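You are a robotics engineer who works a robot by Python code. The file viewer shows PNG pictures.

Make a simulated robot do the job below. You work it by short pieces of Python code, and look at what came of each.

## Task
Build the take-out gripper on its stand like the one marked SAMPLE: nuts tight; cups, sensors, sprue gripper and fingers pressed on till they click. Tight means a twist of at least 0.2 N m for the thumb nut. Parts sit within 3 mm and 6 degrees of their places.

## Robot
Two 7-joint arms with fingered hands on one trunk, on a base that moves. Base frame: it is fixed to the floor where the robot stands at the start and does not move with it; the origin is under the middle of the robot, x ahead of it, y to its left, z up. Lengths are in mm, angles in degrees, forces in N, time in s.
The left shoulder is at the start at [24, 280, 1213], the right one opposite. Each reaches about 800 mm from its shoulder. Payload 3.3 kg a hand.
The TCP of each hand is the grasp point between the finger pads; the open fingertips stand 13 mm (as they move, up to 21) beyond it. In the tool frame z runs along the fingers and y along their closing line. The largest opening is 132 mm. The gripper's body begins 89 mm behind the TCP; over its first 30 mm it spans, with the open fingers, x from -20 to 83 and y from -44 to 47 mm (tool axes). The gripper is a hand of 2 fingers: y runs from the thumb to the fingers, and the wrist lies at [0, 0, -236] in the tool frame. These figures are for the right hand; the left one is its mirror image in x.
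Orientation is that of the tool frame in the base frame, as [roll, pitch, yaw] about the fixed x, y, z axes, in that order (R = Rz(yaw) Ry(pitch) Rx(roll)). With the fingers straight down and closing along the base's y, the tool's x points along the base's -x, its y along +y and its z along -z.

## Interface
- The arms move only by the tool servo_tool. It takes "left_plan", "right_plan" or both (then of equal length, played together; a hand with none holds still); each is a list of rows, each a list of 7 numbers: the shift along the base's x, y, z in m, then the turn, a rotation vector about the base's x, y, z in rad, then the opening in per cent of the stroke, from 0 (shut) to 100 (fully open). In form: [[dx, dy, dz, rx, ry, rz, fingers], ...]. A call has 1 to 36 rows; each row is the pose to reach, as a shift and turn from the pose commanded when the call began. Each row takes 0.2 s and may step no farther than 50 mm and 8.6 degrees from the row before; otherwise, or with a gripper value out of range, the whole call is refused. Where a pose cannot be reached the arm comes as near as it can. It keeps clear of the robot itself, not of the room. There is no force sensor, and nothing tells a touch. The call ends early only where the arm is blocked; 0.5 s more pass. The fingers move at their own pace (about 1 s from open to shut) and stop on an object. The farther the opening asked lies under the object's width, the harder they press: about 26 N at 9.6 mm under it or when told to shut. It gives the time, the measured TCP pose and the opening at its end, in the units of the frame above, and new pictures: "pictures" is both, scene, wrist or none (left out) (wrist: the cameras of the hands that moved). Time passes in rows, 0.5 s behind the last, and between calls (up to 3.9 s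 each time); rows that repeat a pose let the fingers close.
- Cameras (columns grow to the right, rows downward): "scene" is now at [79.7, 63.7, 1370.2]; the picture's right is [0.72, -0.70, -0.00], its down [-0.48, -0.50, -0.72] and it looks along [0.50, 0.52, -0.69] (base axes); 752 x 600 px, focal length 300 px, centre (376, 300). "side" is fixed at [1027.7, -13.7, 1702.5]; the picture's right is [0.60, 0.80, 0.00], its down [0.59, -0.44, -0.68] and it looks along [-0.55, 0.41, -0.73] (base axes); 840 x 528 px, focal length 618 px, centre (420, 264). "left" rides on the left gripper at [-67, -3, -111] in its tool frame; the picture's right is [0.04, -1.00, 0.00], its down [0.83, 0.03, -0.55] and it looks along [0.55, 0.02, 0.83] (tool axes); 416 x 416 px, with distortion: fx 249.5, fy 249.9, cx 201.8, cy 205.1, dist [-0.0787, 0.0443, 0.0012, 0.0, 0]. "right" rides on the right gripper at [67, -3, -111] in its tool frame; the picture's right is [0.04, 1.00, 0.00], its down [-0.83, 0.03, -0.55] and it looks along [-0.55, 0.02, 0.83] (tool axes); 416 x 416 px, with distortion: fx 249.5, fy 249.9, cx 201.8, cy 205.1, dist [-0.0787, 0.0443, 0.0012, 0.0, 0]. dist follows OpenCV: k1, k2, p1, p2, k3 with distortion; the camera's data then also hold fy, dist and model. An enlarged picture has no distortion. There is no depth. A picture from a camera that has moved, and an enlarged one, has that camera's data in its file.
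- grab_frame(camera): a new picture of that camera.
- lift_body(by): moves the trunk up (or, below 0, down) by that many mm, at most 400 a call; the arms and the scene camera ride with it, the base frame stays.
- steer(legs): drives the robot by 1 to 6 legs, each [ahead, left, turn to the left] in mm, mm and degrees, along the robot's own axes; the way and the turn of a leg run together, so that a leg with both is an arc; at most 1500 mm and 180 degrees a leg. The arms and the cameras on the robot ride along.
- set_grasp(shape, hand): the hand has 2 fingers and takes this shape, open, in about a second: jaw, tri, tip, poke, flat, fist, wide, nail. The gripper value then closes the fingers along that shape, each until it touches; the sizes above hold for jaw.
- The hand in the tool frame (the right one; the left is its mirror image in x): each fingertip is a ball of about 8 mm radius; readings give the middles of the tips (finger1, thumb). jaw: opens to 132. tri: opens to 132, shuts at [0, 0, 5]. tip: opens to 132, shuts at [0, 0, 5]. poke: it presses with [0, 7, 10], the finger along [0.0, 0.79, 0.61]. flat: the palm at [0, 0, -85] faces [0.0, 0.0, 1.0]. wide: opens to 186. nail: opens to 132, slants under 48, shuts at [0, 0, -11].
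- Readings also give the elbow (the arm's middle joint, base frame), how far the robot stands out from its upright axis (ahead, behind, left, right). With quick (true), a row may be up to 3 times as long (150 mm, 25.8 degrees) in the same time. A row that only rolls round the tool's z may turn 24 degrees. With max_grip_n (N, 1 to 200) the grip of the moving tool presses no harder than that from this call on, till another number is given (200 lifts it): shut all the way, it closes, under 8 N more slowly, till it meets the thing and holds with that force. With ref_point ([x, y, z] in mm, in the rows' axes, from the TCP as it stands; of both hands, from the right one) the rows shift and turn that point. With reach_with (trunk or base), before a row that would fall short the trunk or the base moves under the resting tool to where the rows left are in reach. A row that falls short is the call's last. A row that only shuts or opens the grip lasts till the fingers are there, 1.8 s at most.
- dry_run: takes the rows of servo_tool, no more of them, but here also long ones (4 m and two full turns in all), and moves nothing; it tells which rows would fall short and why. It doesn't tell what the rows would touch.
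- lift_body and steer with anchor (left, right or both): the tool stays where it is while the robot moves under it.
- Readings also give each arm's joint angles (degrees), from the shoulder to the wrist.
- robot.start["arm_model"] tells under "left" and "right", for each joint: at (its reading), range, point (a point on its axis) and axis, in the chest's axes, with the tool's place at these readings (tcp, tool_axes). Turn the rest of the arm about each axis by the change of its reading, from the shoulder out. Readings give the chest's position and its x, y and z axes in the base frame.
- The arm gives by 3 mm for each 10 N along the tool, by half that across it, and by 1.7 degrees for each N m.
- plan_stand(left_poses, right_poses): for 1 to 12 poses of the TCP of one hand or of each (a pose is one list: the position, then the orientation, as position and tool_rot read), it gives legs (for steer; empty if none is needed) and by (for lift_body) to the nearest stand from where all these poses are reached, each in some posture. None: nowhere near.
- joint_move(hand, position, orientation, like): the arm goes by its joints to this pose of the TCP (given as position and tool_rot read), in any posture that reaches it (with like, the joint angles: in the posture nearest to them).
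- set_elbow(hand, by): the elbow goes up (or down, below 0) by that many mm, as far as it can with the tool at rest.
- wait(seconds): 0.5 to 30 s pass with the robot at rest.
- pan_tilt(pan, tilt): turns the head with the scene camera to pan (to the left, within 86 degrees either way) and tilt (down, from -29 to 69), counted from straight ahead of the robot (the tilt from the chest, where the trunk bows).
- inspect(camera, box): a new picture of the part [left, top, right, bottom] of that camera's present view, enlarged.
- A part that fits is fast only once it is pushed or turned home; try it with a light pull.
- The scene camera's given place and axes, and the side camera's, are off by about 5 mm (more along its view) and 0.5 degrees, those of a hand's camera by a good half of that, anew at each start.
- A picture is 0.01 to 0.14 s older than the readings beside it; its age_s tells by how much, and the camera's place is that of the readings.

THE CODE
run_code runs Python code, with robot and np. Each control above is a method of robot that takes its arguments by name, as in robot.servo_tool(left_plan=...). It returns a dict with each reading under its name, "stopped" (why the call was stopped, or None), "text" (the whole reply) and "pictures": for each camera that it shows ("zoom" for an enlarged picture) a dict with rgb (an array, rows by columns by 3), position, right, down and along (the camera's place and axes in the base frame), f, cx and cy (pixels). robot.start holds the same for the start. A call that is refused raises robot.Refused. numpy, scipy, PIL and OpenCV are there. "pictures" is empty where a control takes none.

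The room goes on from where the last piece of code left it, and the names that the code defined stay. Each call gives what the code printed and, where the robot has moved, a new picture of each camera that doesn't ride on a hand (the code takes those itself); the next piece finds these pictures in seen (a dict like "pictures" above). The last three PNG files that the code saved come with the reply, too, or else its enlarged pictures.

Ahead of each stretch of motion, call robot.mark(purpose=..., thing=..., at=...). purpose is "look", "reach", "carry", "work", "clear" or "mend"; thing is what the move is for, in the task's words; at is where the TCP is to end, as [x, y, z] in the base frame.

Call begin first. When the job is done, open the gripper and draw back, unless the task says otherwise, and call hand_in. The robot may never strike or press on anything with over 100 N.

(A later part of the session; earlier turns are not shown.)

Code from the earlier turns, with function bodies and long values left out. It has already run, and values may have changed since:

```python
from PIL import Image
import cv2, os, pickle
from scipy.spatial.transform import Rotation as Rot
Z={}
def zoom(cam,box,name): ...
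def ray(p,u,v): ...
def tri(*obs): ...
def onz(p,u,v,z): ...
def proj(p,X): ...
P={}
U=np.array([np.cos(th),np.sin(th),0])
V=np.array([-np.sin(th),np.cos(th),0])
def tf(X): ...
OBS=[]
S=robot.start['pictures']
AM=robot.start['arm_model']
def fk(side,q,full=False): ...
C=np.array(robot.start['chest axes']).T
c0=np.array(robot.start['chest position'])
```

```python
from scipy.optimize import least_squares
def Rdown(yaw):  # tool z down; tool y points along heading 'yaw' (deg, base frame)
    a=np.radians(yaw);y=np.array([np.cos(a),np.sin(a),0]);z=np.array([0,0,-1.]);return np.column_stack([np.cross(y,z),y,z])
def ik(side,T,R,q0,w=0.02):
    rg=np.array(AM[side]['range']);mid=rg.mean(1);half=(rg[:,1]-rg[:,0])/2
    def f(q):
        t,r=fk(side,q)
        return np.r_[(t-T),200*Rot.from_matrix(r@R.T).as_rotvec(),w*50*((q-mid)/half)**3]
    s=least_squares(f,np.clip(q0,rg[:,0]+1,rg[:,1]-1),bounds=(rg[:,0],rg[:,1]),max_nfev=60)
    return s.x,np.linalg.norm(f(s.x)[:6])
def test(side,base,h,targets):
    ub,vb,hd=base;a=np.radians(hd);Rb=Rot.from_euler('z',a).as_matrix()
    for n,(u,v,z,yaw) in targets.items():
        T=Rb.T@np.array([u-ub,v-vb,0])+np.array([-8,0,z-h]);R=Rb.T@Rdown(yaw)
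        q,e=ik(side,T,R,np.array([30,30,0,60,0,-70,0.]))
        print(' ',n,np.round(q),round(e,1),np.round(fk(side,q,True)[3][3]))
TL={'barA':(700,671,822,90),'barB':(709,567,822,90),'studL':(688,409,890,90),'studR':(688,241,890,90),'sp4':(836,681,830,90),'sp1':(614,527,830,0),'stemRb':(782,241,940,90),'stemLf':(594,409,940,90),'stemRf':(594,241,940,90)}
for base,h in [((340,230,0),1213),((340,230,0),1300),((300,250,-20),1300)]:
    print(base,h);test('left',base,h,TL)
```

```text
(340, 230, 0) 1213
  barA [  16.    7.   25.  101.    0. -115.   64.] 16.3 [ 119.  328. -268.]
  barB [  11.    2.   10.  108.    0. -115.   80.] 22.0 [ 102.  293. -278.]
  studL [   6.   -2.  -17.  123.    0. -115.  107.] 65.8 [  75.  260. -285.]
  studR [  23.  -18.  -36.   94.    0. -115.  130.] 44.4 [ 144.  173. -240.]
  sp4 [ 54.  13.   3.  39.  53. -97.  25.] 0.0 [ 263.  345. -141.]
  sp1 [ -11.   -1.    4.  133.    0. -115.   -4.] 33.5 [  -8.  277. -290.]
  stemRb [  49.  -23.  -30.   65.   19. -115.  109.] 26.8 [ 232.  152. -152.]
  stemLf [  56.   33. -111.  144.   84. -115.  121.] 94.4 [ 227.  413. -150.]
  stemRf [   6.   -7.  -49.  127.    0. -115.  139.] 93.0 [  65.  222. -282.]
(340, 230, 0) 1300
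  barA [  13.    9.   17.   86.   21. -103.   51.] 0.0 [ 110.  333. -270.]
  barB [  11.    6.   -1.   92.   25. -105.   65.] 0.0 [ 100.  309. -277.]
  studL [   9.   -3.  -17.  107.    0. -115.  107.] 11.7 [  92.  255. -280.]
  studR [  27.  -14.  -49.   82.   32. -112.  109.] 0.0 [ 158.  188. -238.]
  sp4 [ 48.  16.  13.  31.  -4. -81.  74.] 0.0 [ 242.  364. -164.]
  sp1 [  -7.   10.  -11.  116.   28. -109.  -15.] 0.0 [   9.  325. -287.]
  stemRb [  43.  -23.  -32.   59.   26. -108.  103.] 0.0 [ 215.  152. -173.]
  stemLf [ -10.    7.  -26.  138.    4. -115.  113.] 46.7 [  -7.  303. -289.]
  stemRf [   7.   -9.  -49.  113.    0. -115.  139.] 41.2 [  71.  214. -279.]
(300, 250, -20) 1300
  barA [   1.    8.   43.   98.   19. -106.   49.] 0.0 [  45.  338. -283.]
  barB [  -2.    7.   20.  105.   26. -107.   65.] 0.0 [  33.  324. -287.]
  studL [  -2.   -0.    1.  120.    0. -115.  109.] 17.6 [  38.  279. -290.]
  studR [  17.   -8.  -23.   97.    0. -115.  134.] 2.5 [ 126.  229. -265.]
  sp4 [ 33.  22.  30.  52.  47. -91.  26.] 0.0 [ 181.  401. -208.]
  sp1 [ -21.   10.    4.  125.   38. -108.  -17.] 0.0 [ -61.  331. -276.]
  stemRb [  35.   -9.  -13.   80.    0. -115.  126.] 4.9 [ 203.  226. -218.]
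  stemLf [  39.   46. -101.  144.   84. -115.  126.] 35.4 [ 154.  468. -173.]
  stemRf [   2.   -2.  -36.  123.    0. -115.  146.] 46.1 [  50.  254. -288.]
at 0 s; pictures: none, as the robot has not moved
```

```python
def _rv(a,t):
    K=np.array([[0,-a[2],a[1]],[a[2],0,-a[0]],[-a[1],a[0],0]]);return np.eye(3)+np.sin(t)*K+(1-np.cos(t))*K@K
_M={s:(np.array(AM[s]['axis'])/np.linalg.norm(AM[s]['axis'],axis=1)[:,None],np.array(AM[s]['point']),np.array(AM[s]['at']),np.array(AM[s]['tcp']),np.array(AM[s]['tool_axes']).T) for s in AM}
def fk(side,q,full=False):
    A,Pp,at,tcp,ta=_M[side];R=np.eye(3);t=np.zeros(3);ax=[];pt=[]
    for i in range(7):
        ax.append(R@A[i]);pt.append(R@Pp[i]+t)
        Ri=_rv(A[i],np.radians(q[i]-at[i]));t=R@(Pp[i]-Ri@Pp[i])+t;R=R@Ri
    T=R@tcp+t;RT=R@ta
    return (T,RT,np.array(ax),np.array(pt)) if full else (T,RT)
RG=np.array(AM['left']['range']);MID=RG.mean(1);HALF=(RG[:,1]-RG[:,0])/2
def ik(side,T,R,q0,n=60,opt=True):
    q=np.array(q0,float)
    for it in range(n):
        t,r,ax,pt=fk(side,q,True)
        e=np.r_[T-t,200*cv2.Rodrigues(R@r.T)[0].ravel()]
        J=np.vstack([np.cross(ax,t-pt).T,200*ax.T])*np.pi/180
        Ji=J.T@np.linalg.inv(J@J.T+0.02*np.eye(6))
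        m=np.minimum(q-RG[:,0],RG[:,1]-q)
        g=-np.sign(q-MID)*np.exp(-m/15)*(12 if (opt and it<n-10) else 0)
        dq=Ji@e+(np.eye(7)-np.linalg.pinv(J)@J)@g
        dq*=min(1,15/max(1e-9,abs(dq).max()))
        q=np.clip(q+dq,RG[:,0],RG[:,1])
    return q,np.linalg.norm(e),np.minimum(q-RG[:,0],RG[:,1]-q).min()
def test(side,base,h,targets,q0=[30,30,0,60,0,-70,0.],show=True):
    ub,vb,hd=base;a=np.radians(hd);Rb=Rot.from_euler('z',a).as_matrix();ms=[]
    for n,(u,v,z,yaw) in targets.items():
        T=Rb.T@np.array([u-ub,v-vb,0])+np.array([-8,0,z-h]);R=Rb.T@Rdown(yaw)
        q,e,m=ik(side,T,R,q0);ms.append(m if e<0.5 else -e)
        if show:print(' ',n,np.round(q),round(e,1),round(m),np.round(fk(side,q,True)[3][3]))
    return np.round(ms)
for base in [(340,230,0),(300,230,-15),(280,230,-30),(260,260,-35)]:
  for h in [1213,1300,1360,1420]:
    print(base,h,test('left',base,h,TL,show=False), test('left',base,h,TL,q0=[60,100,-60,80,60,0,0],show=False))
```

```text
(340, 230, 0) 1213 [ -27.  -39. -144.  -71.   14.  -82.  -36. -419. -242.] [-251. -280.  -87. -252. -187.  -90. -271.  -45. -217.]
(340, 230, 0) 1300 [  12.   10.  -22.    3.   29.    7.    0. -129.  -77.] [-238. -241. -277. -310. -182. -107.    0. -109. -270.]
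(340, 230, 0) 1360 [ 26.  24.   8.   7. -18.  20.   0. -27.  -7.] [-290. -287. -246.   10. -127. -148.  -36. -168. -319.]
(340, 230, 0) 1420 [ 28.  22.  21.   6. -47.  24.   1.   8.  11.] [-292. -342. -283.    7. -129.   17.  -85.   24.   11.]
(300, 230, -15) 1213 [ -37.  -50. -183. -101.    8.  -84.  -77. -403. -390.] [-306. -338. -413. -161. -166.  -71. -170.  -23. -140.]
(300, 230, -15) 1300 [  11.    9.  -33.   -3.   28.    7.    0. -127.  -97.] [-295. -289. -346. -225. -170. -100. -212.  -39. -194.]
(300, 230, -15) 1360 [ 24.  22.   6.  11.  12.  19.  11. -25. -18.] [-312. -288. -279. -281.  -38. -148. -257. -110. -245.]
(300, 230, -15) 1420 [ 30.  23.  19.  13. -33.  19.  11.   9.   9.] [-317. -340. -281.   17.  -79.   15.   16. -399. -304.]
(280, 230, -30) 1213 [ -44.  -61. -220. -154.    3.  -72. -144. -300. -407.] [-166. -423. -463.  -53.   12.  -88.  -35. -126.  -58.]
(280, 230, -30) 1300 [  10.    8.  -42.  -26.   22.    8.  -42.  -75. -124.] [-833. -189. -447. -131. -158. -137.  -89.  -52. -119.]
(280, 230, -30) 1360 [ 23.  21.   6.   7.  37.  12.   3.  -4. -28.] [-732. -363. -387. -199.  -87. -157. -149.  -73. -177.]
(280, 230, -30) 1420 [ 32.  21.  19.  21. -16.  10.  16.  12.   8.] [ -57. -375. -327. -272.  -16.   37. -218. -168. -243.]
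(260, 260, -35) 1213 [ -48.  -63. -223. -143.    2.  -68. -132. -314. -401.] [-168. -440.   10.  -42.   18.  -69.  -29. -114.  -48.]
(260, 260, -35) 1300 [   9.    8.  -41.  -22.   20.    8.  -35.  -79. -119.] [-870. -204. -440. -123. -169. -120.  -81.  -42. -108.]
(260, 260, -35) 1360 [ 22.  21.   6.   8.  36.  12.   4.  -7. -27.] [-882. -181. -385. -192.  -95. -136. -143.  -69. -166.]
(260, 260, -35) 1420 [ 30.  21.  19.  21. -10.   9.  17.  12.   8.] [  31. -381. -326. -266.  -10. -158. -213. -164. -233.]
at 0 s; pictures: none, as the robot has not moved
```

```python
import time
t0=time.time()
for dz in [380,440,500,560,620]:
    print('dz',dz,' dy:',list(range(-350,301,50)))
    for dx in range(550,100,-50):
        row=[]
        for dy in range(-350,301,50):
            q,e,m=ik('left',np.array([16.5+dx,278+dy,-dz]),Rdown(90),[30,30,0,60,0,-70,60.],n=40)
            row.append('%3d'%m if e<0.5 else '  .')
        print('  ',dx,' '.join(row))
print(time.time()-t0)
```

```text
dz 380  dy: [-350, -300, -250, -200, -150, -100, -50, 0, 50, 100, 150, 200, 250, 300]
   550   .   .   .   .   .   .   .   .   .   .   .   .   .   .
   500   .   .   .   4   8  13  12  11  12  14  18  25   .   .
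   450   .   .   0   6   6   3   2   2   2   4   6  10  15  21
   400   .   .   4   1   .   .   .   .   .   .   .   2   6  11
   350   .   1   .   .   .   .   .   .   .   .   .   .   .   4
   300   .   .   .   .   .   .   .   .   .   .   .   .   .   .
   250   .   .   .   .   .   .   .   .   .   .   .   .   .   .
   200   .   .   .   .   .   .   .   .   .   .   .   .   .   .
   150   .   .   .   .   .   .   .   .   .   .   .   .   .   .
dz 440  dy: [-350, -300, -250, -200, -150, -100, -50, 0, 50, 100, 150, 200, 250, 300]
   550   .   .   .   .   .   .   .   .   .   .   .   .   .   .
   500   .   .   .   .   9  13  17  22  25  27  19   .   .   .
   450   .   .   0   5  10  15  14  13  14  15  18  22  29   .
   400   .   .   3   9  10   8   7   7   7   8  10  13  17  24
   350   .   0   7   7   5   3   3   2   3   4   5   7  10  15
   300   .   5   5   3   1   1   0   0   0   1   2   3   6  10
   250   0   5   2   1   0   .   .   .   .   0   0   1   3   6
   200   4   3   1   0   0   0   0   1   0   0   .   0   1   3
   150   4   1   0   0   0   2   4   5   4   2   0   0   0   2
dz 500  dy: [-350, -300, -250, -200, -150, -100, -50, 0, 50, 100, 150, 200, 250, 300]
   550   .   .   .   .   .   .   .   .   .   .   .   .   .   .
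   500   .   .   .   .   .   .   .   .   .   .   .   .   .   .
   450   .   .   .   5  10  14  18  22  25  28  32  22   .   .
   400   .   .   3   8  12  16  19  19  19  20  22  26  31   .
   350   .   0   6  12  16  16  15  15  15  16  17  19  23  29
   300   .   3  10  16  14  13  13  13  13  13  14  16  18  22
   250   .   8  15  13  13  12  12  12  12  12  13  14  15  18
   200   3  12  13  12  13  13  14  14  14  13  13  13  14  16
   150   7  14  12  13  14  16  17  17  17  15  13  13  13  14
dz 560  dy: [-350, -300, -250, -200, -150, -100, -50, 0, 50, 100, 150, 200, 250, 300]
   550   .   .   .   .   .   .   .   .   .   .   .   .   .   .
   500   .   .   .   .   .   .   .   .   .   .   .   .   .   .
   450   .   .   .   .   .   .  18  22  25   .   .   .   .   .
   400   .   .   .   7  12  15  19  22  25  28  33  31   .   .
   350   .   .   5  10  14  17  20  22  24  26  30  33  38   .
   300   .   2   8  14  18  20  22  22  22  24  26  29  32  37
   250   .   6  13  18  22  24  24  23  21  20  22  26  28  32
   200   1  10  18  24  26  26  27  23  19  16  17  21  26  29
   150   4  14  22  26  26  28  30  23  15  10  11  15  22  27
dz 620  dy: [-350, -300, -250, -200, -150, -100, -50, 0, 50, 100, 150, 200, 250, 300]
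   550   .   .   .   .   .   .   .   .   .   .   .   .   .   .
   500   .   .   .   .   .   .   .   .   .   .   .   .   .   .
   450   .   .   .   .   .   .   .   .   .   .   .   .   .   .
   400   .   .   .   .   .   .  19  23  25   .   .   .   .   .
   350   .   .   .   7  13  17  20  22  25  28  33  25   .   .
   300   .   .   6  12  16  19  21  22  23  26  29  34  35   .
   250   .   2  10  15  19  21  22  22  22  23  25  30  37  34
   200   .   6  14  19  23  25  24  22  20  19  21  26  32  41
   150   .   9  17  24  28  29  27  23  19  16  17  21  28  36
20.76145315170288
at 0 s; pictures: none, as the robot has not moved
```

```python
for uv in [(200,270),(367,115),(268,45)]: X=onz(S['side'],*uv,0);print('mail leg',X,tf(X))
X=onz(Z['sc_shelf'],65,277,0);print('wood leg',X,tf(X))
X,e=tri((S['side'],503,99),(S['scene'],298,173));print('wood corner?',tf(X),e)
for z in (800,850,900): print(z,tf(onz(S['side'],503,99,z)),tf(onz(S['side'],798,183,z)),tf(onz(S['scene'],298,173,z)))
TL={'barA':(700,671,822,90),'barB':(709,567,822,90),'studL':(688,409,890,90),'studR':(688,241,890,90),'studLhi':(688,409,925,90),'sp4':(836,681,830,90),'sp3':(819,618,830,90),'sp1':(614,527,830,0),'stemRb':(782,241,945,90),'stemRblo':(782,241,900,90),'stemLf':(594,409,945,90),'stemRf':(594,241,945,90)}
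for base in [(300,230,-15),(320,240,-15),(330,250,-12),(340,240,-10),(310,250,-20)]:
  for h in [1380,1400,1420]:
    print(base,h,test('left',base,h,TL,show=False))
```

```text
mail leg [-705.98  254.3     0.  ] [-540.6   520.41    0.  ]
mail leg [-1185.    1311.67     0.  ] [-546.11 1681.21    0.  ]
mail leg [-2093.17  1245.82     0.  ] [-1402.01  1991.93     0.  ]
wood leg [154.77 988.34   0.  ] [544.85 839.     0.  ]
wood corner? [ 616.38  408.17 1138.34] [5.21, 5.21]
800 [422.68 927.18 800.  ] [1147.83  937.23  800.  ] [1348.51  942.2   800.  ]
850 [450.93 851.87 850.  ] [1135.91  861.37  850.  ] [1238.92  861.82  850.  ]
900 [479.18 776.56 900.  ] [1123.98  785.5   900.  ] [1129.33  781.45  900.  ]
(300, 230, -15) 1380 [ 29.  25.  11.  16.   3. -12.  37.  17.  12.  11.  -5.  -1.]
(300, 230, -15) 1400 [ 30.  23.  15.  15.   7. -22.  29.  17.  11.  11.   3.   4.]
(300, 230, -15) 1420 [ 30.  23.  19.  13.  12. -33.  -3.  19.  11.  11.   8.   8.]
(320, 240, -15) 1380 [28. 23. 10. 15.  3. 28. 33. 17. 12. 10. -2. -3.]
(320, 240, -15) 1400 [27. 21. 14. 15.  7. -3. 34. 16. 11. 10.  4.  4.]
(320, 240, -15) 1420 [ 27.  21.  19.  13.  11. -16.  33.  18.  11.  10.   8.   8.]
(330, 250, -12) 1380 [26. 23. 10. 13.  3. 30. 31. 19.  8.  7. -4.  0.]
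(330, 250, -12) 1400 [25. 21. 15. 12.  7. -2. 32. 18.  8.  8.  4.  4.]
(330, 250, -12) 1420 [ 25.  20.  19.  11.  11. -15.  33.  20.   8.   8.   8.   8.]
(340, 240, -10) 1380 [27. 23. 10. 14.  3. 28. 31. 19.  8.  7. -3.  0.]
(340, 240, -10) 1400 [26. 21. 15. 12.  7. -3. 31. 18.  8.  7.  4.  4.]
(340, 240, -10) 1420 [ 26.  20.  19.  11.  11. -16.  32.  20.   7.   8.   8.   8.]
(310, 250, -20) 1380 [27. 23. 10. 14.  3. 36. 34. 14. 11. 13.  0. -4.]
(310, 250, -20) 1400 [26. 21. 14. 17.  7. 26. 35. 13. 15. 12.  5.  3.]
(310, 250, -20) 1420 [26. 20. 19. 15. 11. -8. 36. 16. 13. 12.  9.  7.]
at 0 s; pictures: none, as the robot has not moved
```

```python
for a,b in [((170,215),(399,178)),((385,207),(192,282)),((143,155),(465,255)),((349,147),(222,388))]:
    print(tri((Z['l_base'],*a),(Z['sd_base'],*b)))
BASE1=(305,250,-20);H1=1410
def tb(u,v,z): return u*U+v*V+np.array([0,0,z])
# ready poses in the chest frame
def chestpose(base,h,u,v,z,yaw):
    ub,vb,hd=base;Rb=Rot.from_euler('z',np.radians(hd)).as_matrix()
    return Rb.T@np.array([u-ub,v-vb,0])+np.array([-8,0,z-h]),Rb.T@Rdown(yaw)
T,R=chestpose(BASE1,H1,660,600,1010,90);print(T)
for z in (980,1010,1040):
    T,R=chestpose(BASE1,H1,709,600,z,90);print(z,T,ik('left',T,R,[30,30,0,60,0,-70,60.]))
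qL=ik('left',*chestpose(BASE1,H1,709,600,1000,90),[30,30,0,60,0,-70,60.])[0]
q0=np.array(robot.start['left_joint angles'])
for s in np.linspace(0,1,11):
    T,R,ax,pt=fk('left',q0+s*(qL-q0),True);print(np.round(T),np.round(pt[3]))
TR=np.array([330,-330,-410.]);qR,e,m=ik('right',TR,Rdown(-90),[30,30,0,60,0,-70,60.]);print(qR,e,m)
q0=np.array(robot.start['right_joint angles'])
for s in np.linspace(0,1,11):
    T,R,ax,pt=fk('right',q0+s*(qR-q0),True);print(np.round(T),np.round(pt[3]))
```

```text
(array([ 83.73, 140.64, 559.07]), [7.46, 7.46])
(array([ 123.44, -122.47,  625.34]), [2.89, 2.89])
(array([148.94, 167.95, 442.08]), [2.24, 2.24])
(array([ 154.83, -157.65,  458.73]), [2.96, 2.96])
[ 205.88  450.31 -400.  ]
980 [ 251.93  467.07 -430.  ] (array([   0.01,    6.69,   31.89,  112.16,   12.81, -115.  ,   66.42]), np.float64(8.043539531640238), np.float64(0.0))
1010 [ 251.93  467.07 -400.  ] (array([   2.34,    7.6 ,   33.44,  116.61,    9.18, -115.  ,   68.42]), np.float64(44.898595399488215), np.float64(0.0))
1040 [ 251.93  467.07 -370.  ] (array([   5.47,    9.39,   34.31,  121.04,    6.97, -115.  ,   69.58]), np.float64(87.96670249268169), np.float64(0.0))
[335. 388. -42.] [111. 427. 235.]
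[394. 424. -54.] [ 93. 483. 196.]
[451. 455. -50.] [ 74. 526. 145.]
[495. 494. -33.] [ 57. 556.  84.]
[514. 547. -16.] [ 43. 569.  16.]
[505. 612. -19.] [ 34. 565. -53.]
[470. 673. -57.] [  29.  544. -119.]
[ 417.  706. -134.] [  29.  508. -179.]
[ 359.  689. -238.] [  33.  458. -229.]
[ 308.  612. -340.] [  40.  398. -265.]
[ 270.  483. -408.] [  48.  330. -285.]
[   7.77    6.21    2.05  111.72   11.41 -115.     77.22] 29.187763710468676 0.0
[273.   6. -31.] [ 173. -191.  230.]
[281.  78. -64.] [ 223. -201.  191.]
[275. 159. -57.] [ 262. -210.  142.]
[283. 219.  -6.] [ 290. -221.   84.]
[334. 233.  63.] [ 304. -233.   21.]
[427. 188. 104.] [ 303. -245.  -45.]
[531.  89.  79.] [ 286. -258. -110.]
[598. -40. -22.] [ 254. -272. -170.]
[ 590. -170. -168.] [ 208. -286. -221.]
[ 499. -273. -311.] [ 150. -300. -259.]
[ 352. -335. -408.] [  84. -315. -282.]
at 0 s; pictures: none, as the robot has not moved
```

```python
LOG=[]
def show(r):
    global ST
    ST=r;LOG.append({k:v for k,v in r.items() if k!='pictures'})
    print('t',r['time'],'stopped',r['stopped'])
    for s in ('left','right'):
        print(s,'T',tf(np.array(r[s+'_position'])),r[s+'_tool_rot'],'gap',r[s+'_finger_gap'],'q',r[s+'_joint angles'])
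robot.mark(purpose='reach',thing='cross bar',at=list(tb(709,567,960)))
r=robot.lift_body(by=200);show(r)
r=robot.steer(legs=[[188,346,4.2]]);show(r);print(r['text'])
```

```text
t 2.9 stopped None
left T [ 476.38  219.08 1357.  ] [-179.9, -0.1, -180.0] gap 132.1 q [-19.1, 146.5, 30.4, 96.9, -79.5, 51.2, -142.5]
right T [ 264.79 -106.51 1371.9 ] [-179.8, -0.1, 179.9] gap 131.9 q [144.8, -13.2, -97.5, 75.8, -83.9, 56.6, 88.5]
t 5.8 stopped None
left T [ 761.41  502.38 1358.1 ] [-179.7, -0.1, -175.7] gap 132.1 q [-19.0, 146.6, 30.3, 96.8, -79.6, 51.3, -142.8]
right T [ 574.69  162.61 1371.8 ] [-179.8, -0.1, -175.6] gap 131.9 q [144.9, -13.4, -97.6, 75.7, -83.9, 56.7, 88.4]
time: 5.8
left_position: [489.9, 769.5, 1358.1]
left_tool_rot: [-179.7, -0.1, -175.7]
left_finger_gap: 132.1
left_shape: jaw
left_fingertips: [[0.6, 74.2, 5.3], [0.3, -75.0, 5.2]]
left_joint angles: [-19.0, 146.6, 30.3, 96.8, -79.6, 51.3, -142.8]
left_elbow: [268.3, 785.7, 1642.6]
right_position: [458.2, 383.1, 1371.8]
right_tool_rot: [-179.8, -0.1, -175.6]
right_finger_gap: 131.9
right_shape: jaw
right_fingertips: [[-0.1, 73.6, 4.5], [-0.2, -73.9, 4.9]]
right_joint angles: [144.9, -13.4, -97.6, 75.7, -83.9, 56.7, 88.4]
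right_elbow: [374.3, 178.6, 1636.7]
trunk travel left (down, up): [-694.0, 67.0]
robot x, y, heading: [176.8, 351.7, 4.5]
stands out: [437.0, 307.0, 508.0, 339.0]
chest position: [179.4, 354.6, 1410.9]
chest axes: [[0.9972, 0.0747, -0.0038], [-0.0747, 0.9972, -0.0025], [0.0036, 0.0028, 1.0]]
head pan, tilt: [46.0, 43.6]
at 6 s; pictures: scene, side
```

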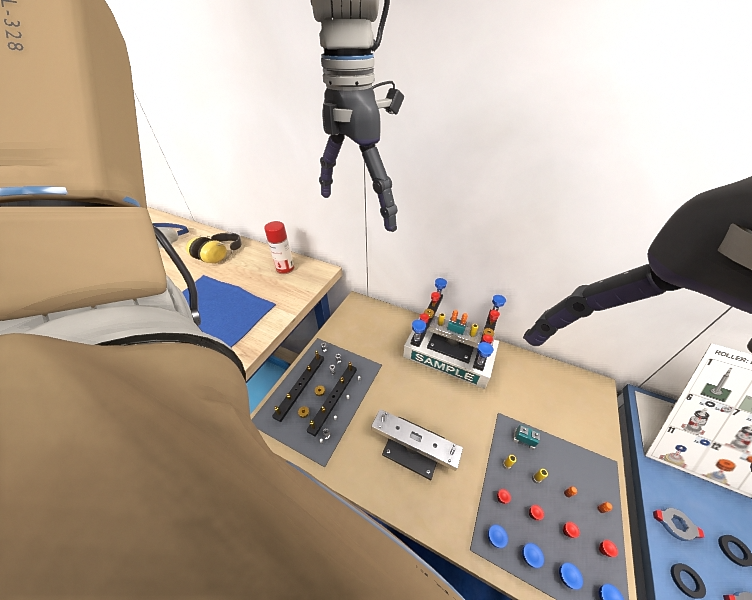

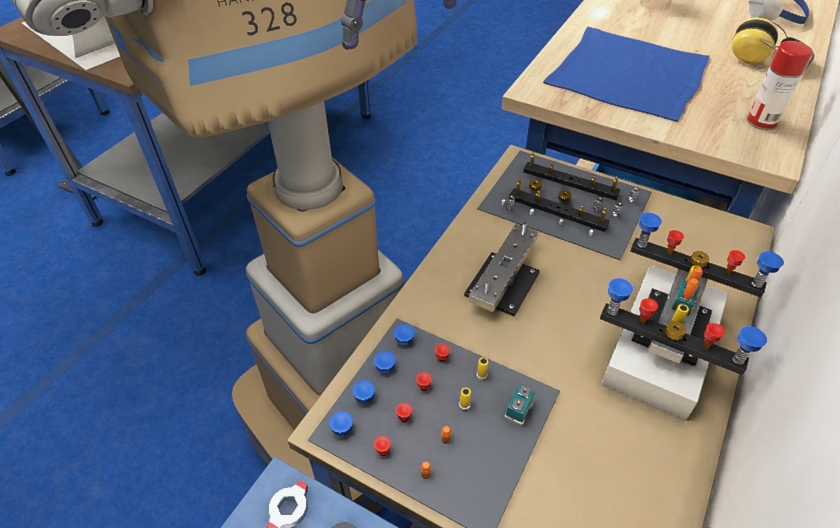

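```python
zoom('scene',[395,270,520,395],'s2_sample');zoom('scene',[350,390,475,490],'s2_stand');zoom('scene',[250,335,390,470],'s2_L')
print({k:v for k,v in Z['s2_L'].items() if k!='rgb'})
```

```text
{'position': array([ 244.8,  420.6, 1570.3]), 'right': array([ 0.77, -0.64, -0.  ]), 'down': array([-0.44, -0.53, -0.72]), 'along': array([ 0.46,  0.55, -0.69]), 'f': 1331.0, 'cx': 624.9, 'cy': -155.6, 'age_s': 0.129, 'cam': 'scene'}
at 6 s; pictures: 033_zoom.png, 034_zoom.png, 035_zoom.png
```

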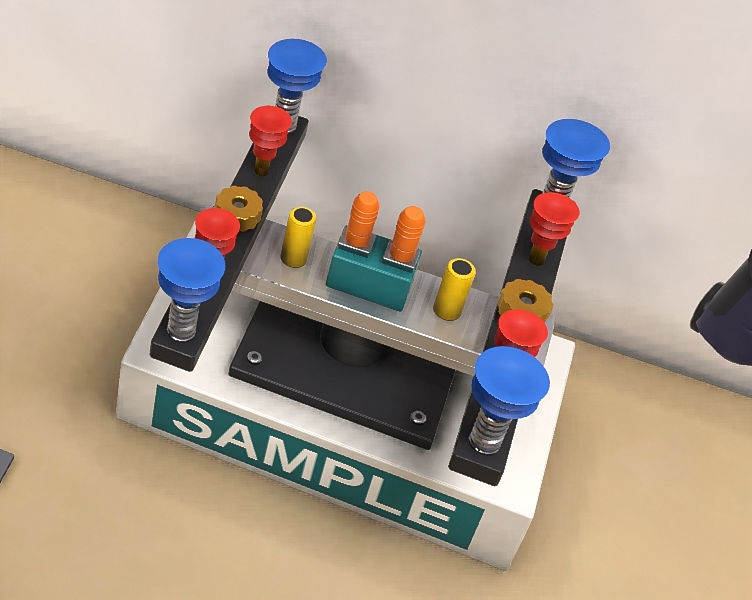

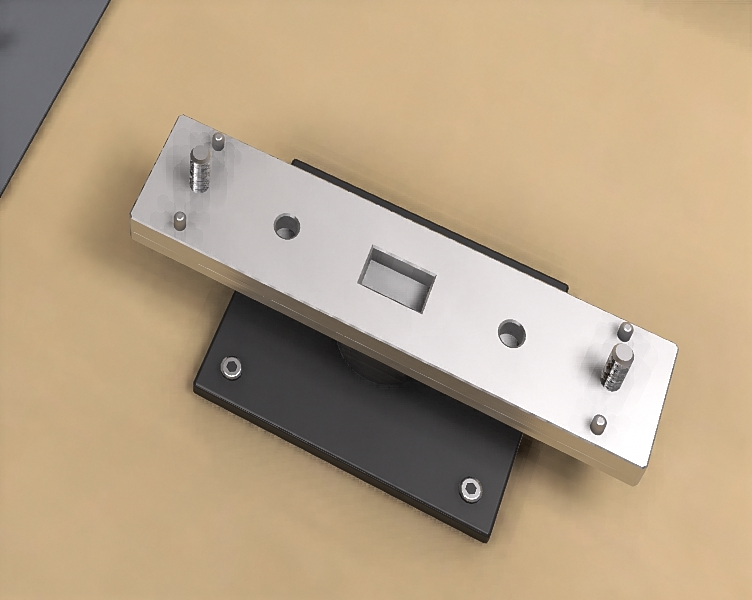

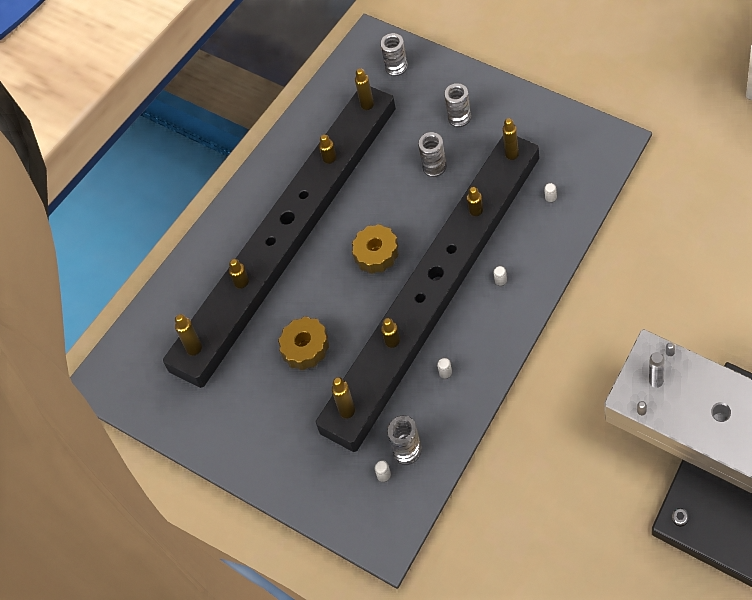

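```python
TH=24.1
def RT(yaw): return Rdown(yaw+TH)
def rpy(R): return list(map(float,Rot.from_matrix(R).as_euler('xyz',degrees=True)))
def Rof(r,s): return Rot.from_euler('xyz',r[s+'_tool_rot'],degrees=True).as_matrix()
def tochest(X,R):
    C=np.array(ST['chest axes']).T;return C.T@(X-np.array(ST['chest position'])),C.T@R
def ikw(side,X,R,q0=[30,30,0,60,0,-70,60.]): return ik(side,*tochest(np.array(X),R),q0)
XR=tb(540,-170,960);qR,e,m=ikw('right',XR,RT(-110));print(qR,e,m)
XL=tb(699.6,671.5,945);qL,e,m=ikw('left',XL,RT(92));print(qL,e,m)
robot.mark(purpose='clear',thing='right hand out of the view',at=list(XR))
try:
    r=robot.joint_move(hand='right',position=list(XR),orientation=rpy(RT(-110)),like=list(qR));show(r)
except robot.Refused as ex: print('refused',ex)
```

```text
[  11.05    4.9    -1.5    98.63   15.04 -110.17   76.57] 2.898457019905882e-13 4.832280370682483
[   2.54    6.83   45.77  101.2     9.53 -108.04   56.66] 2.842170943040401e-14 6.962519543989231
t 10.8 stopped None
left T [ 761.12  499.78 1358.8 ] [-179.8, -0.1, -175.7] gap 132.1 q [-19.1, 146.3, 30.5, 96.8, -79.9, 51.1, -142.9]
right T [ 539.6  -171.26  959.5 ] [-180.0, 0.0, 4.2] gap 132.0 q [10.6, 5.0, -1.9, 99.2, 16.1, -110.2, 75.8]
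at 11 s; pictures: scene, side
```

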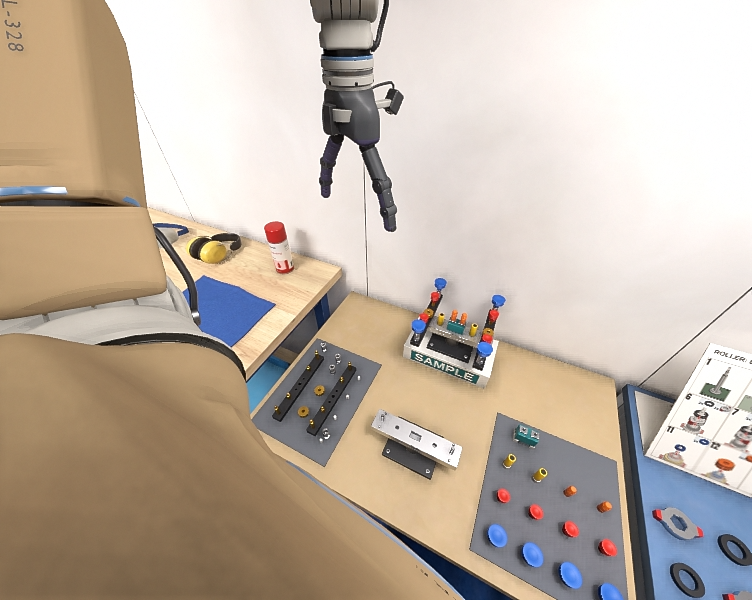

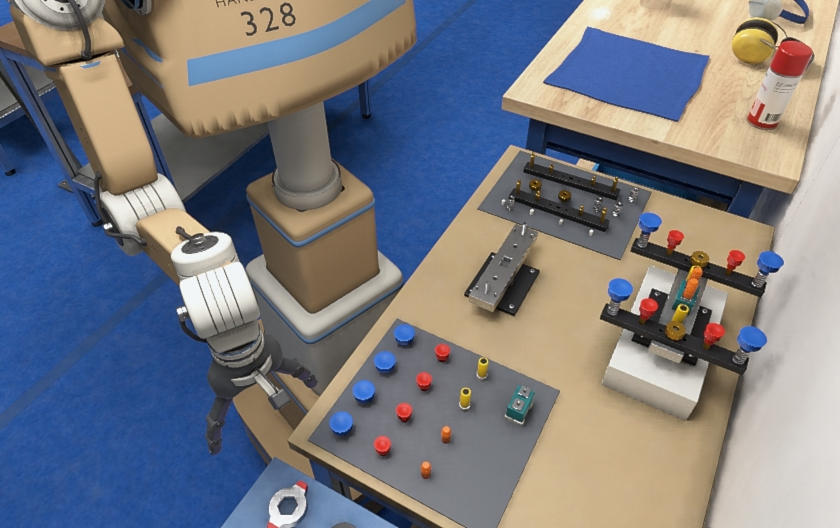

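```python
print('can',tf(onz(S['side'],765,122,900)))
XL=tb(699.6,671.5,950);qL,e,m=ikw('left',XL,RT(92))
q0=np.array(ST['left_joint angles']);C=np.array(ST['chest axes']).T
print([list(np.round(tf(C@fk('left',q0+s*(qL-q0))[0]+ST['chest position']))) for s in (.6,.7,.8,.9,1)])
robot.mark(purpose='reach',thing='cross bar',at=list(tb(699.6,671.5,822)))
try:
    r=robot.joint_move(hand='left',position=list(XL),orientation=rpy(RT(92)),like=list(qL));show(r)
    r=robot.pan_tilt(pan=42,tilt=62);show(r)
except robot.Refused as ex: print('refused',ex)
zoom('left',[0,0,416,416],'l1')
```

```text
can [1032.27  978.82  900.  ]
[[np.float64(975.0), np.float64(801.0), np.float64(1374.0)], [np.float64(926.0), np.float64(861.0), np.float64(1277.0)], [np.float64(856.0), np.float64(863.0), np.float64(1152.0)], [np.float64(778.0), np.float64(797.0), np.float64(1031.0)], [np.float64(700.0), np.float64(671.0), np.float64(950.0)]]
t 16.6 stopped None
left T [698.97 671.63 949.5 ] [-180.0, 0.0, -153.9] gap 132.1 q [2.4, 7.1, 46.0, 102.2, 9.8, -109.1, 56.3]
right T [ 539.71 -168.57  960.8 ] [-180.0, 0.0, 4.2] gap 132.0 q [10.8, 5.1, -2.0, 99.3, 16.1, -110.4, 75.9]
t 17.8 stopped None
left T [698.84 671.58 949.3 ] [-180.0, -0.1, -153.9] gap 132.1 q [2.4, 7.1, 46.0, 102.2, 9.8, -109.1, 56.3]
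right T [ 539.71 -168.57  960.7 ] [-179.9, 0.0, 4.2] gap 132.0 q [10.8, 5.1, -2.0, 99.2, 16.1, -110.4, 75.9]
at 18 s; pictures: scene, side, 040_zoom.png
```

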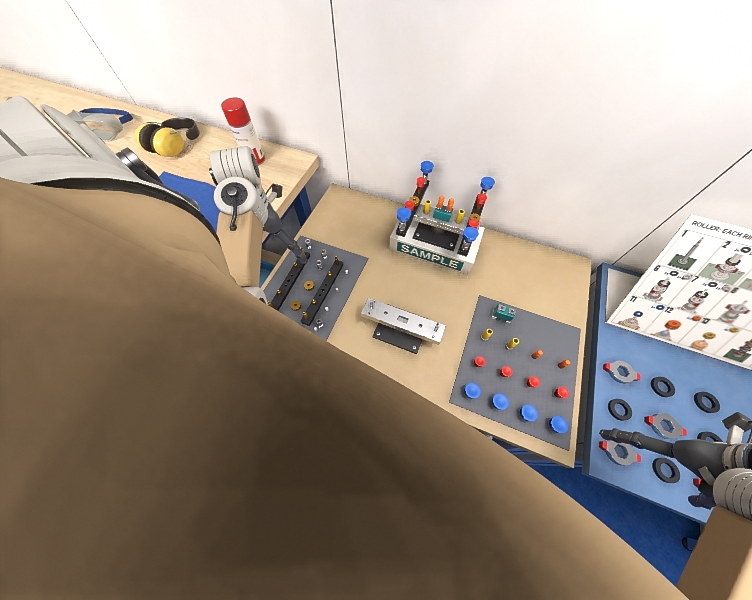

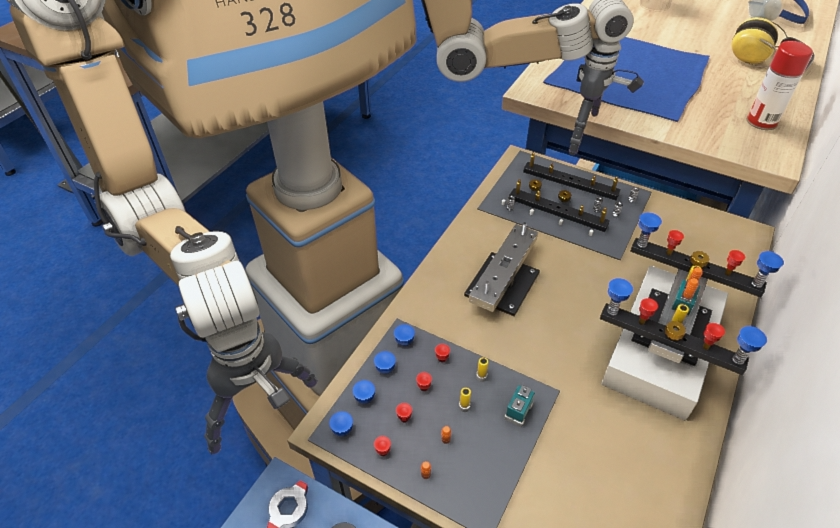

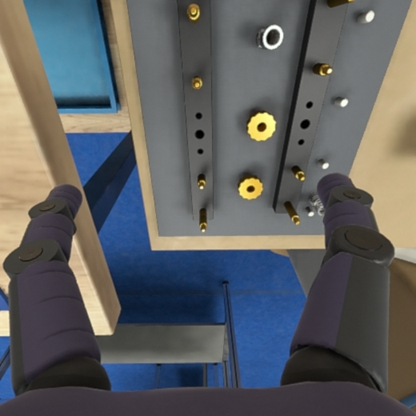

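```python
from scipy.optimize import minimize
from scipy import ndimage as ndi
from PIL import ImageDraw
CAL={c:np.zeros(6) for c in ('scene','side','left','right')}
SIZE={'scene':(752,600),'side':(840,528),'left':(416,416),'right':(416,416)}
def cor(p,c=None):
    c=CAL[p['cam']] if c is None else c
    R=np.column_stack([p['right'],p['down'],p['along']]);u_,_,vt=np.linalg.svd(R);R=u_@vt
    q=dict(p);q['position']=np.array(p['position'])+R@c[:3];R=R@cv2.Rodrigues(np.radians(c[3:6]))[0]
    q['right'],q['down'],q['along']=R.T;return q
def full(cam):
    p=robot.grab_frame(camera=cam)['pictures'][cam];p['cam']=cam;return p
def look(cam,X,half,name=None,f=None):
    f=f or full(cam);g=cor(f);X=np.asarray(X,float);c=proj(g,X);d=(X-g['position'])@g['along']
    W,H=SIZE[cam];hh=max(half*f['f']/d,H/12.);hw=hh*W/H
    x0=np.clip(c[0]-hw,0,max(0,W-2*hw));y0=np.clip(c[1]-hh,0,max(0,H-2*hh))
    box=[int(x0),int(y0),int(min(W,x0+2*hw)),int(min(H,y0+2*hh))]
    p=robot.inspect(camera=cam,box=box)['pictures']['zoom'];p['cam']=cam;p['st']=len(LOG)-1
    if name:Z[name]=p
    return p
def circ(X,r,n=72,a0=0,a1=360):
    a=np.radians(np.linspace(a0,a1,n,endpoint=False));return X+r*(np.outer(np.cos(a),U)+np.outer(np.sin(a),V))
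OFF=-0.5
def samp(img,uv):
    uv=uv+OFF
    return np.stack([ndi.map_coordinates(img[...,k],[uv[...,1],uv[...,0]],order=1,mode='nearest') for k in range(img.shape[2])],-1)
def fitc(p,X,r,search=3,rs=(1,),sign=0,raw=False):
    g=p if raw else cor(p);X=np.asarray(X,float)
    px=p['f']/((X-g['position'])@g['along']);sg=max(0.8,0.12*px)
    img=ndi.gaussian_filter(p['rgb'].astype(float),(sg,sg,0));dr=max(0.25,1.3/px)
    def sc(du,dv,rr):
        C=X+du*U+dv*V
        a=samp(img,proj(g,circ(C,rr-dr)));b=samp(img,proj(g,circ(C,rr+dr)))
        d=np.linalg.norm(a-b,axis=-1) if sign==0 else np.maximum(sign*(a-b).sum(-1),0)
        return np.mean(np.sqrt(d+1))
    st=0.5;gr=np.arange(-search,search+.01,st)
    best=max((sc(a,b,r*k),a,b,r*k) for a in gr for b in gr for k in rs)
    s=minimize(lambda x:-sc(*x),best[1:],method='Nelder-Mead',options=dict(xatol=.01,fatol=1e-4,initial_simplex=np.array(best[1:])+np.vstack([np.zeros(3),np.diag([.3,.3,.15])])))
    C=X+s.x[0]*U+s.x[1]*V
    return dict(p=p,X=C,r=s.x[2],uv=proj(g,C),score=-s.fun,ring=proj(g,circ(C,s.x[2],24)),px=px)
def tile(fit,label='',n=200):
    h=max(12,2.0*fit['r']*fit['px']);c=fit['uv'];s=n/(2*h)
    M=np.array([[s,0,n/2-s*(c[0]+OFF)],[0,s,n/2-s*(c[1]+OFF)]]);im=cv2.warpAffine(fit['p']['rgb'],M,(n,n),flags=cv2.INTER_CUBIC)
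    for q in fit['ring']: cv2.circle(im,tuple(int(round(v*16)) for v in (q-c)*s+n/2),16,(0,255,0),-1,cv2.LINE_AA,4)
    cv2.putText(im,label,(2,12),0,0.42,(255,0,255),1);return im
def sheet(tiles,fn='m.png',cols=6):
    tiles=list(tiles)
    while len(tiles)%cols and len(tiles)>cols: tiles.append(np.zeros_like(tiles[0]))
    Image.fromarray(np.vstack([np.hstack(tiles[i:i+cols]) for i in range(0,len(tiles),cols)])).save(fn)
FO=[]  # (point name, picture, uv)
feat={'A_hole':(4.5,-1),'A_hf':(2.8,-1),'A_hb':(2.8,-1),'B_hole':(4.5,-1),'B_hf':(2.8,-1),'B_hb':(2.8,-1),'nut1':(4,-1),'nut2':(4,-1)}
fl=full('left');tl=[];F1={}
for k,(r_,sg) in feat.items():
    p=look('left',P[k],20,f=fl);ft=fitc(p,P[k],r_,search=6,sign=sg);F1[k]=ft;tl.append(tile(ft,k));print(k,tf(ft['X']),round(ft['r'],2))
sheet(tl,cols=4)
```

```text
A_hole [693.22 672.13 820.89] 4.95
A_hf [675.43 671.52 821.13] 3.37
A_hb [711.12 672.73 820.97] 3.37
B_hole [702.65 568.52 820.58] 4.94
B_hf [684.84 568.54 820.69] 3.36
B_hb [720.61 568.75 820.95] 3.36
nut1 [631.8  614.86 824.04] 4.78
nut2 [701.05 611.63 824.31] 4.77
at 18 s; pictures: m.png
```

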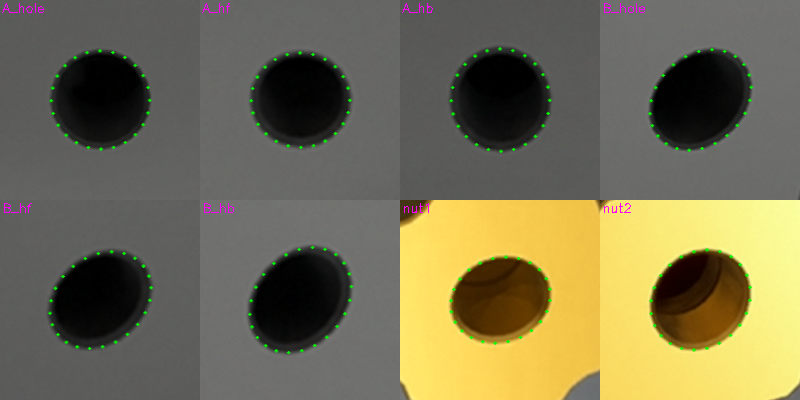

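```python
def tips(r,s):
    return [np.array(r[s+'_position'])+Rof(r,s)@np.array(t) for t in r[s+'_fingertips']]
def sphere_ring(g,X,r,n=48):
    d=X-g['position'];D=np.linalg.norm(d);d/=D;a=np.cross(d,g['down']);a/=np.linalg.norm(a);b=np.cross(d,a)
    t=np.linspace(0,2*np.pi,n,endpoint=False);rr=r*D/np.sqrt(D*D-r*r)
    return proj(g,X+rr*(np.outer(np.cos(t),a)+np.outer(np.sin(t),b)))
def tiptile(cam,X,f=None,n=330):
    p=look(cam,X,18,f=f);g=cor(p);px=p['f']/((X-g['position'])@g['along'])
    return tile(dict(p=p,r=8,px=px,uv=proj(g,X),ring=sphere_ring(g,X,8)),cam,n),p
tl=[];TP={}
for cam,s in [('left','left'),('side','left'),('right','right'),('side','right'),('scene','right'),('scene','left')]:
    f=full(cam)
    for i,X in enumerate(tips(ST,s)):
        t,p=tiptile(cam,X,f);tl.append(t);TP[cam,s,i]=(p,X)
sheet(tl,cols=4)
```

```text
at 18 s; pictures: m.png
```

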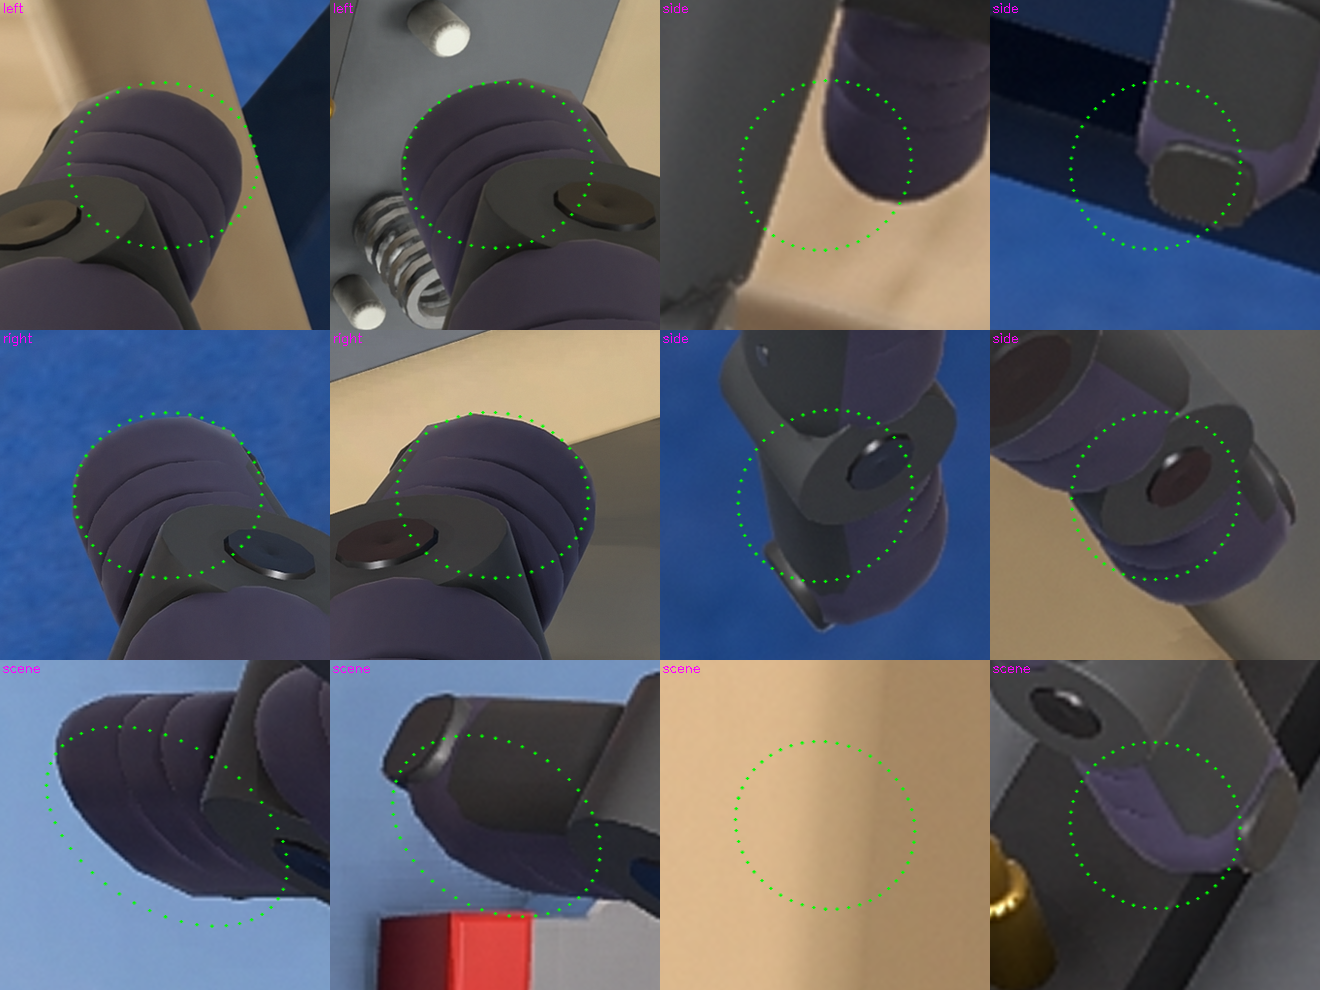

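```python
TO=[]
for key,off in {('left','left',0):(-14,6),('left','left',1):(0,-1),('side','left',0):(82,-45),('side','left',1):(76,-38),('right','right',0):(0,4),('right','right',1):(5,1),('side','right',0):(40,45),('side','right',1):(40,28),('scene','right',0):(5,-30),('scene','right',1):(0,-32),('scene','left',1):(25,-35)}.items():
    p,X=TP[key];g=cor(p,np.zeros(6));px=p['f']/((X-g['position'])@g['along'])
    TO.append((X,p,proj(g,X)+np.array(off)/10.3*px,0.7 if key[0] in('left','right') else 1.2))
FO=[]
for k,n1,u,n2,v in OBS:
    if k.startswith('bolt') or k.startswith('mat'): continue
    FO+= [(k,Z[n1],np.array(u,float),0.7),(k,Z[n2],np.array(v,float),0.7)]
for k,uv in {'studLtop':(200,153),'studRtop':(624,352),'holeL':(287,226),'holeR':(512,333),'pinLf':(179,215),'pinLb':(219,136),'pinRf':(599,420),'pinRb':(627,326),'pk1':(374,245),'pk2':(437,276),'pk3':(421,314),'pk4':(358,283)}.items(): FO.append((k,Z['s2_stand'],np.array(uv,float),0.6))
for k,uv in {'A_hole':(287,218),'A_hf':(270,241),'A_hb':(303,195),'B_hole':(435,273),'B_hf':(420,298),'B_hb':(451,249),'nut1':(303,339),'nut2':(374,244),'sp2':(431,140),'sp3':(457,91),'sp4':(392,40),'sp1':(403,426)}.items(): FO.append((k,Z['s2_L'],np.array(uv,float),0.6))
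for k,ft in F1.items(): FO.append((k,ft['p'],ft['uv'],0.2))
def pkey(p): return (p['cam'],)+tuple(np.round(p['position'],1))
def BA(FO,TO,verbose=True,extra=None):
    names=sorted({o[0] for o in FO});ni={k:i for i,k in enumerate(names)}
    cams=list(CAL);pk=sorted({pkey(o[1]) for o in FO+TO if o[1]['cam']!='side'});pi={k:i for i,k in enumerate(pk)}
    n0=24;n1=n0+6*len(pk)
    x0=np.r_[np.concatenate([CAL[c] for c in cams]),np.zeros(6*len(pk)),np.concatenate([P[k] for k in names])]
    pri={'scene':[4,4,6,.4,.4,.4],'side':[4,4,7,.4,.4,.4],'left':[2,2,3,.25,.25,.25],'right':[2,2,3,.25,.25,.25]}
    def cal(x,p,own=True):
        c=x[6*cams.index(p['cam']):][:6]
        if p['cam']!='side' and own: c=c+x[n0+6*pi[pkey(p)]:][:6]
        return c
    def rs(x,X,p,uv,own=True):
        g=cor(p,cal(x,p,own));return (proj(g,X)-uv)*((X-g['position'])@g['along'])/p['f']
    def f(x):
        o=[rs(x,x[n1+3*ni[k]:][:3],p,uv)/s for k,p,uv,s in FO]+[rs(x,X,p,uv,p['cam']=='scene')/s for X,p,uv,s in TO]
        o+=[x[6*i:6*i+6]/np.array(pri[c]) for i,c in enumerate(cams)]
        o+=[x[n0+6*i:][:6]/np.array([.25,.25,.25,.05,.05,.05]) for i in range(len(pk))]
        return np.concatenate(o)
    from scipy.sparse import lil_matrix
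    m=len(f(x0));Sp=lil_matrix((m,len(x0)),dtype=int);i=0
    for o in FO+TO:
        p=o[1];j=6*cams.index(p['cam']);Sp[i:i+2,j:j+6]=1
        if p['cam']!='side': j=n0+6*pi[pkey(p)];Sp[i:i+2,j:j+6]=1
        if isinstance(o[0],str): j=n1+3*ni[o[0]];Sp[i:i+2,j:j+3]=1
        i+=2
    for j in range(n1): Sp[i+j,j]=1
    from scipy.optimize._numdiff import approx_derivative,group_columns
    gp=group_columns(Sp);x=x0
    for it in range(6):
        r=f(x);J=approx_derivative(f,x,method='2-point',abs_step=1e-4,sparsity=(Sp,gp)).toarray()
        w=np.ones(m);w[:i]=1/np.sqrt(np.maximum(1,abs(r[:i])/1.5))
        H=(J*w[:,None]).T@(J*w[:,None])+1e-6*np.eye(len(x));x=x-np.linalg.solve(H,J.T@(w*w*r))
    cov=np.linalg.inv(H);sd=np.sqrt(np.diag(cov))
    for j,c in enumerate(cams): CAL[c]=x[6*j:6*j+6].copy()
    for k in names: P[k]=x[n1+3*ni[k]:][:3].copy();SD[k]=sd[n1+3*ni[k]:][:3]
    r=f(x)[:i].reshape(-1,2)
    if verbose:
        for j,c in enumerate(cams):print(c,CAL[c],sd[6*j:6*j+6])
        print('rms',np.sqrt((r**2).mean()),'bad',[(o[0] if isinstance(o[0],str) else 'tip',o[1]['cam'],np.round(e*o[3],1).tolist()) for o,e in zip(FO+TO,r) if abs(e).max()>2.5])
SD={}
BA(FO,TO)
for k in P: print(k,tf(P[k]),SD.get(k))
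```

```text
scene [-0.94  1.55 -2.1  -0.15 -0.16 -0.06] [1.66 1.74 0.77 0.13 0.11 0.08]
side [-0.82 -2.37  6.68 -0.12 -0.24  0.25] [2.3  2.14 1.7  0.11 0.12 0.1 ]
left [ 0.56 -0.24  1.16  0.04  0.06  0.11] [0.8  0.71 0.73 0.21 0.22 0.16]
right [-0.19 -0.2  -0.39  0.01 -0.01 -0.04] [0.83 0.71 0.85 0.24 0.23 0.21]
rms 0.39217811646728634 bad []
studLtop [681.77 409.22 892.  ] [0.67 0.78 1.02]
studRtop [682.13 241.42 892.22] [0.7 0.7 1. ]
holeL [681.98 371.32 864.52] [0.68 0.75 1.03]
holeR [682.31 279.42 864.5 ] [0.69 0.71 1.02]
pinLf [663.92 409.35 871.76] [0.67 0.77 1.03]
pinLb [699.77 409.12 872.08] [0.67 0.78 1.04]
pinRf [664.12 241.7  871.68] [0.7  0.7  1.01]
pinRb [700.38 241.62 871.96] [0.71 0.7  1.02]
cRf [659.4  221.87 863.53] [0.8  0.87 1.1 ]
cRb [705.69 222.53 863.83] [0.8  0.88 1.11]
cLf [658.48 427.76 864.17] [0.77 0.99 1.11]
pk1 [690.23 338.09 864.02] [0.68 0.74 1.03]
pk2 [689.92 312.12 864.71] [0.69 0.73 1.02]
pk3 [674.36 312.28 863.8 ] [0.69 0.72 1.02]
pk4 [674.6  338.04 863.84] [0.68 0.73 1.02]
boltRf [646.99 274.29 815.22] None
boltLf [646.89 374.41 815.26] None
A_long_f [598.86 667.09 855.12] [0.83 1.21 1.23]
A_short_f [645.14 668.28 842.12] [0.83 1.22 1.23]
A_short_b [740.59 672.02 841.61] [0.83 1.24 1.23]
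A_long_b [786.86 674.08 855.41] [0.82 1.25 1.24]
A_hole [692.54 671.15 818.23] [0.68 0.62 1.  ]
A_hf [674.6  670.57 818.42] [0.7  0.62 0.98]
A_hb [710.51 671.75 818.22] [0.66 0.63 1.03]
B_long_f [608.56 566.27 855.98] [0.79 1.1  1.17]
B_short_f [654.25 565.67 842.46] [0.79 1.1  1.17]
B_short_b [749.93 566.33 842.01] [0.79 1.12 1.19]
B_long_b [795.86 566.9  855.45] [0.79 1.14 1.2 ]
B_hole [701.91 566.94 818.21] [0.64 0.64 0.88]
B_hf [683.95 566.9  818.18] [0.64 0.64 0.88]
B_hb [719.86 566.91 818.07] [0.64 0.64 0.89]
nut1 [630.59 613.49 821.29] [0.69 0.63 0.89]
nut2 [700.2  610.14 821.31] [0.63 0.61 0.91]
sp1 [608.94 527.89 833.99] [0.7  0.87 1.13]
sp2 [772.31 612.87 833.86] [0.73 0.98 1.18]
sp3 [812.8  618.22 833.48] [0.74 1.01 1.2 ]
sp4 [829.7  681.04 833.11] [0.77 1.1  1.25]
peg1 [591.6  531.65 816.8 ] [0.8  1.07 1.21]
peg2 [656.47 532.33 816.2 ] [0.8  1.08 1.19]
peg3 [721.   532.77 815.87] [0.8  1.09 1.19]
peg4 [785.69 532.73 815.58] [0.81 1.11 1.22]
matL_fl [553.22 729.43 805.03] None
matL_fr [554.47 495.47 804.08] None
matL_br [867.41 495.75 806.35] None
b1 [588.3  115.28 834.68] [0.85 0.81 1.16]
b2 [588.31  50.79 834.58] [0.88 0.79 1.18]
b3 [587.86 -13.95 834.32] [0.92 0.77 1.2 ]
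b4 [587.89 -78.41 834.76] [0.96 0.75 1.24]
r1 [662.03 116.09 833.6 ] [0.85 0.82 1.15]
r2 [662.31  51.29 833.61] [0.89 0.79 1.17]
r3 [662.03 -13.32 833.54] [0.93 0.77 1.2 ]
r4 [662.33 -78.22 833.45] [0.97 0.76 1.24]
s1 [737.23 116.18 852.67] [0.86 0.84 1.16]
s2 [737.06  51.44 852.49] [0.9  0.81 1.19]
f1 [736.82 -13.34 839.04] [0.95 0.79 1.23]
f2 [737.32 -77.68 838.34] [1.   0.77 1.27]
g1 [816.63  99.77 855.1 ] [0.9  0.86 1.24]
g2 [816.64  73.55 854.83] [0.92 0.85 1.25]
matR_fl [554.2  154.47 803.29] None
matR_fr [ 554.72 -119.42  803.15] None
matR_bl [867.69 154.74 804.4 ] None
Sb_Lf [891.42 409.   996.36] [0.83 1.11 1.16]
Sb_Rf [892.05 241.78 996.39] [0.88 1.02 1.19]
Sb_Rb [1079.31  242.73  995.73] [0.98 1.12 1.54]
Sr_Rb [1033.42  241.97  981.2 ] [0.95 1.08 1.45]
Sr_Lf [937.32 407.98 982.22] [0.84 1.12 1.23]
Sf1 [984.84 338.03 990.81] [0.89 1.11 1.32]
Sf2 [984.28 312.3  991.11] [0.89 1.1  1.33]
Ss_R [986.06 280.31 961.14] [0.9  1.06 1.35]
at 18 s; pictures: none, as the robot has not moved
```

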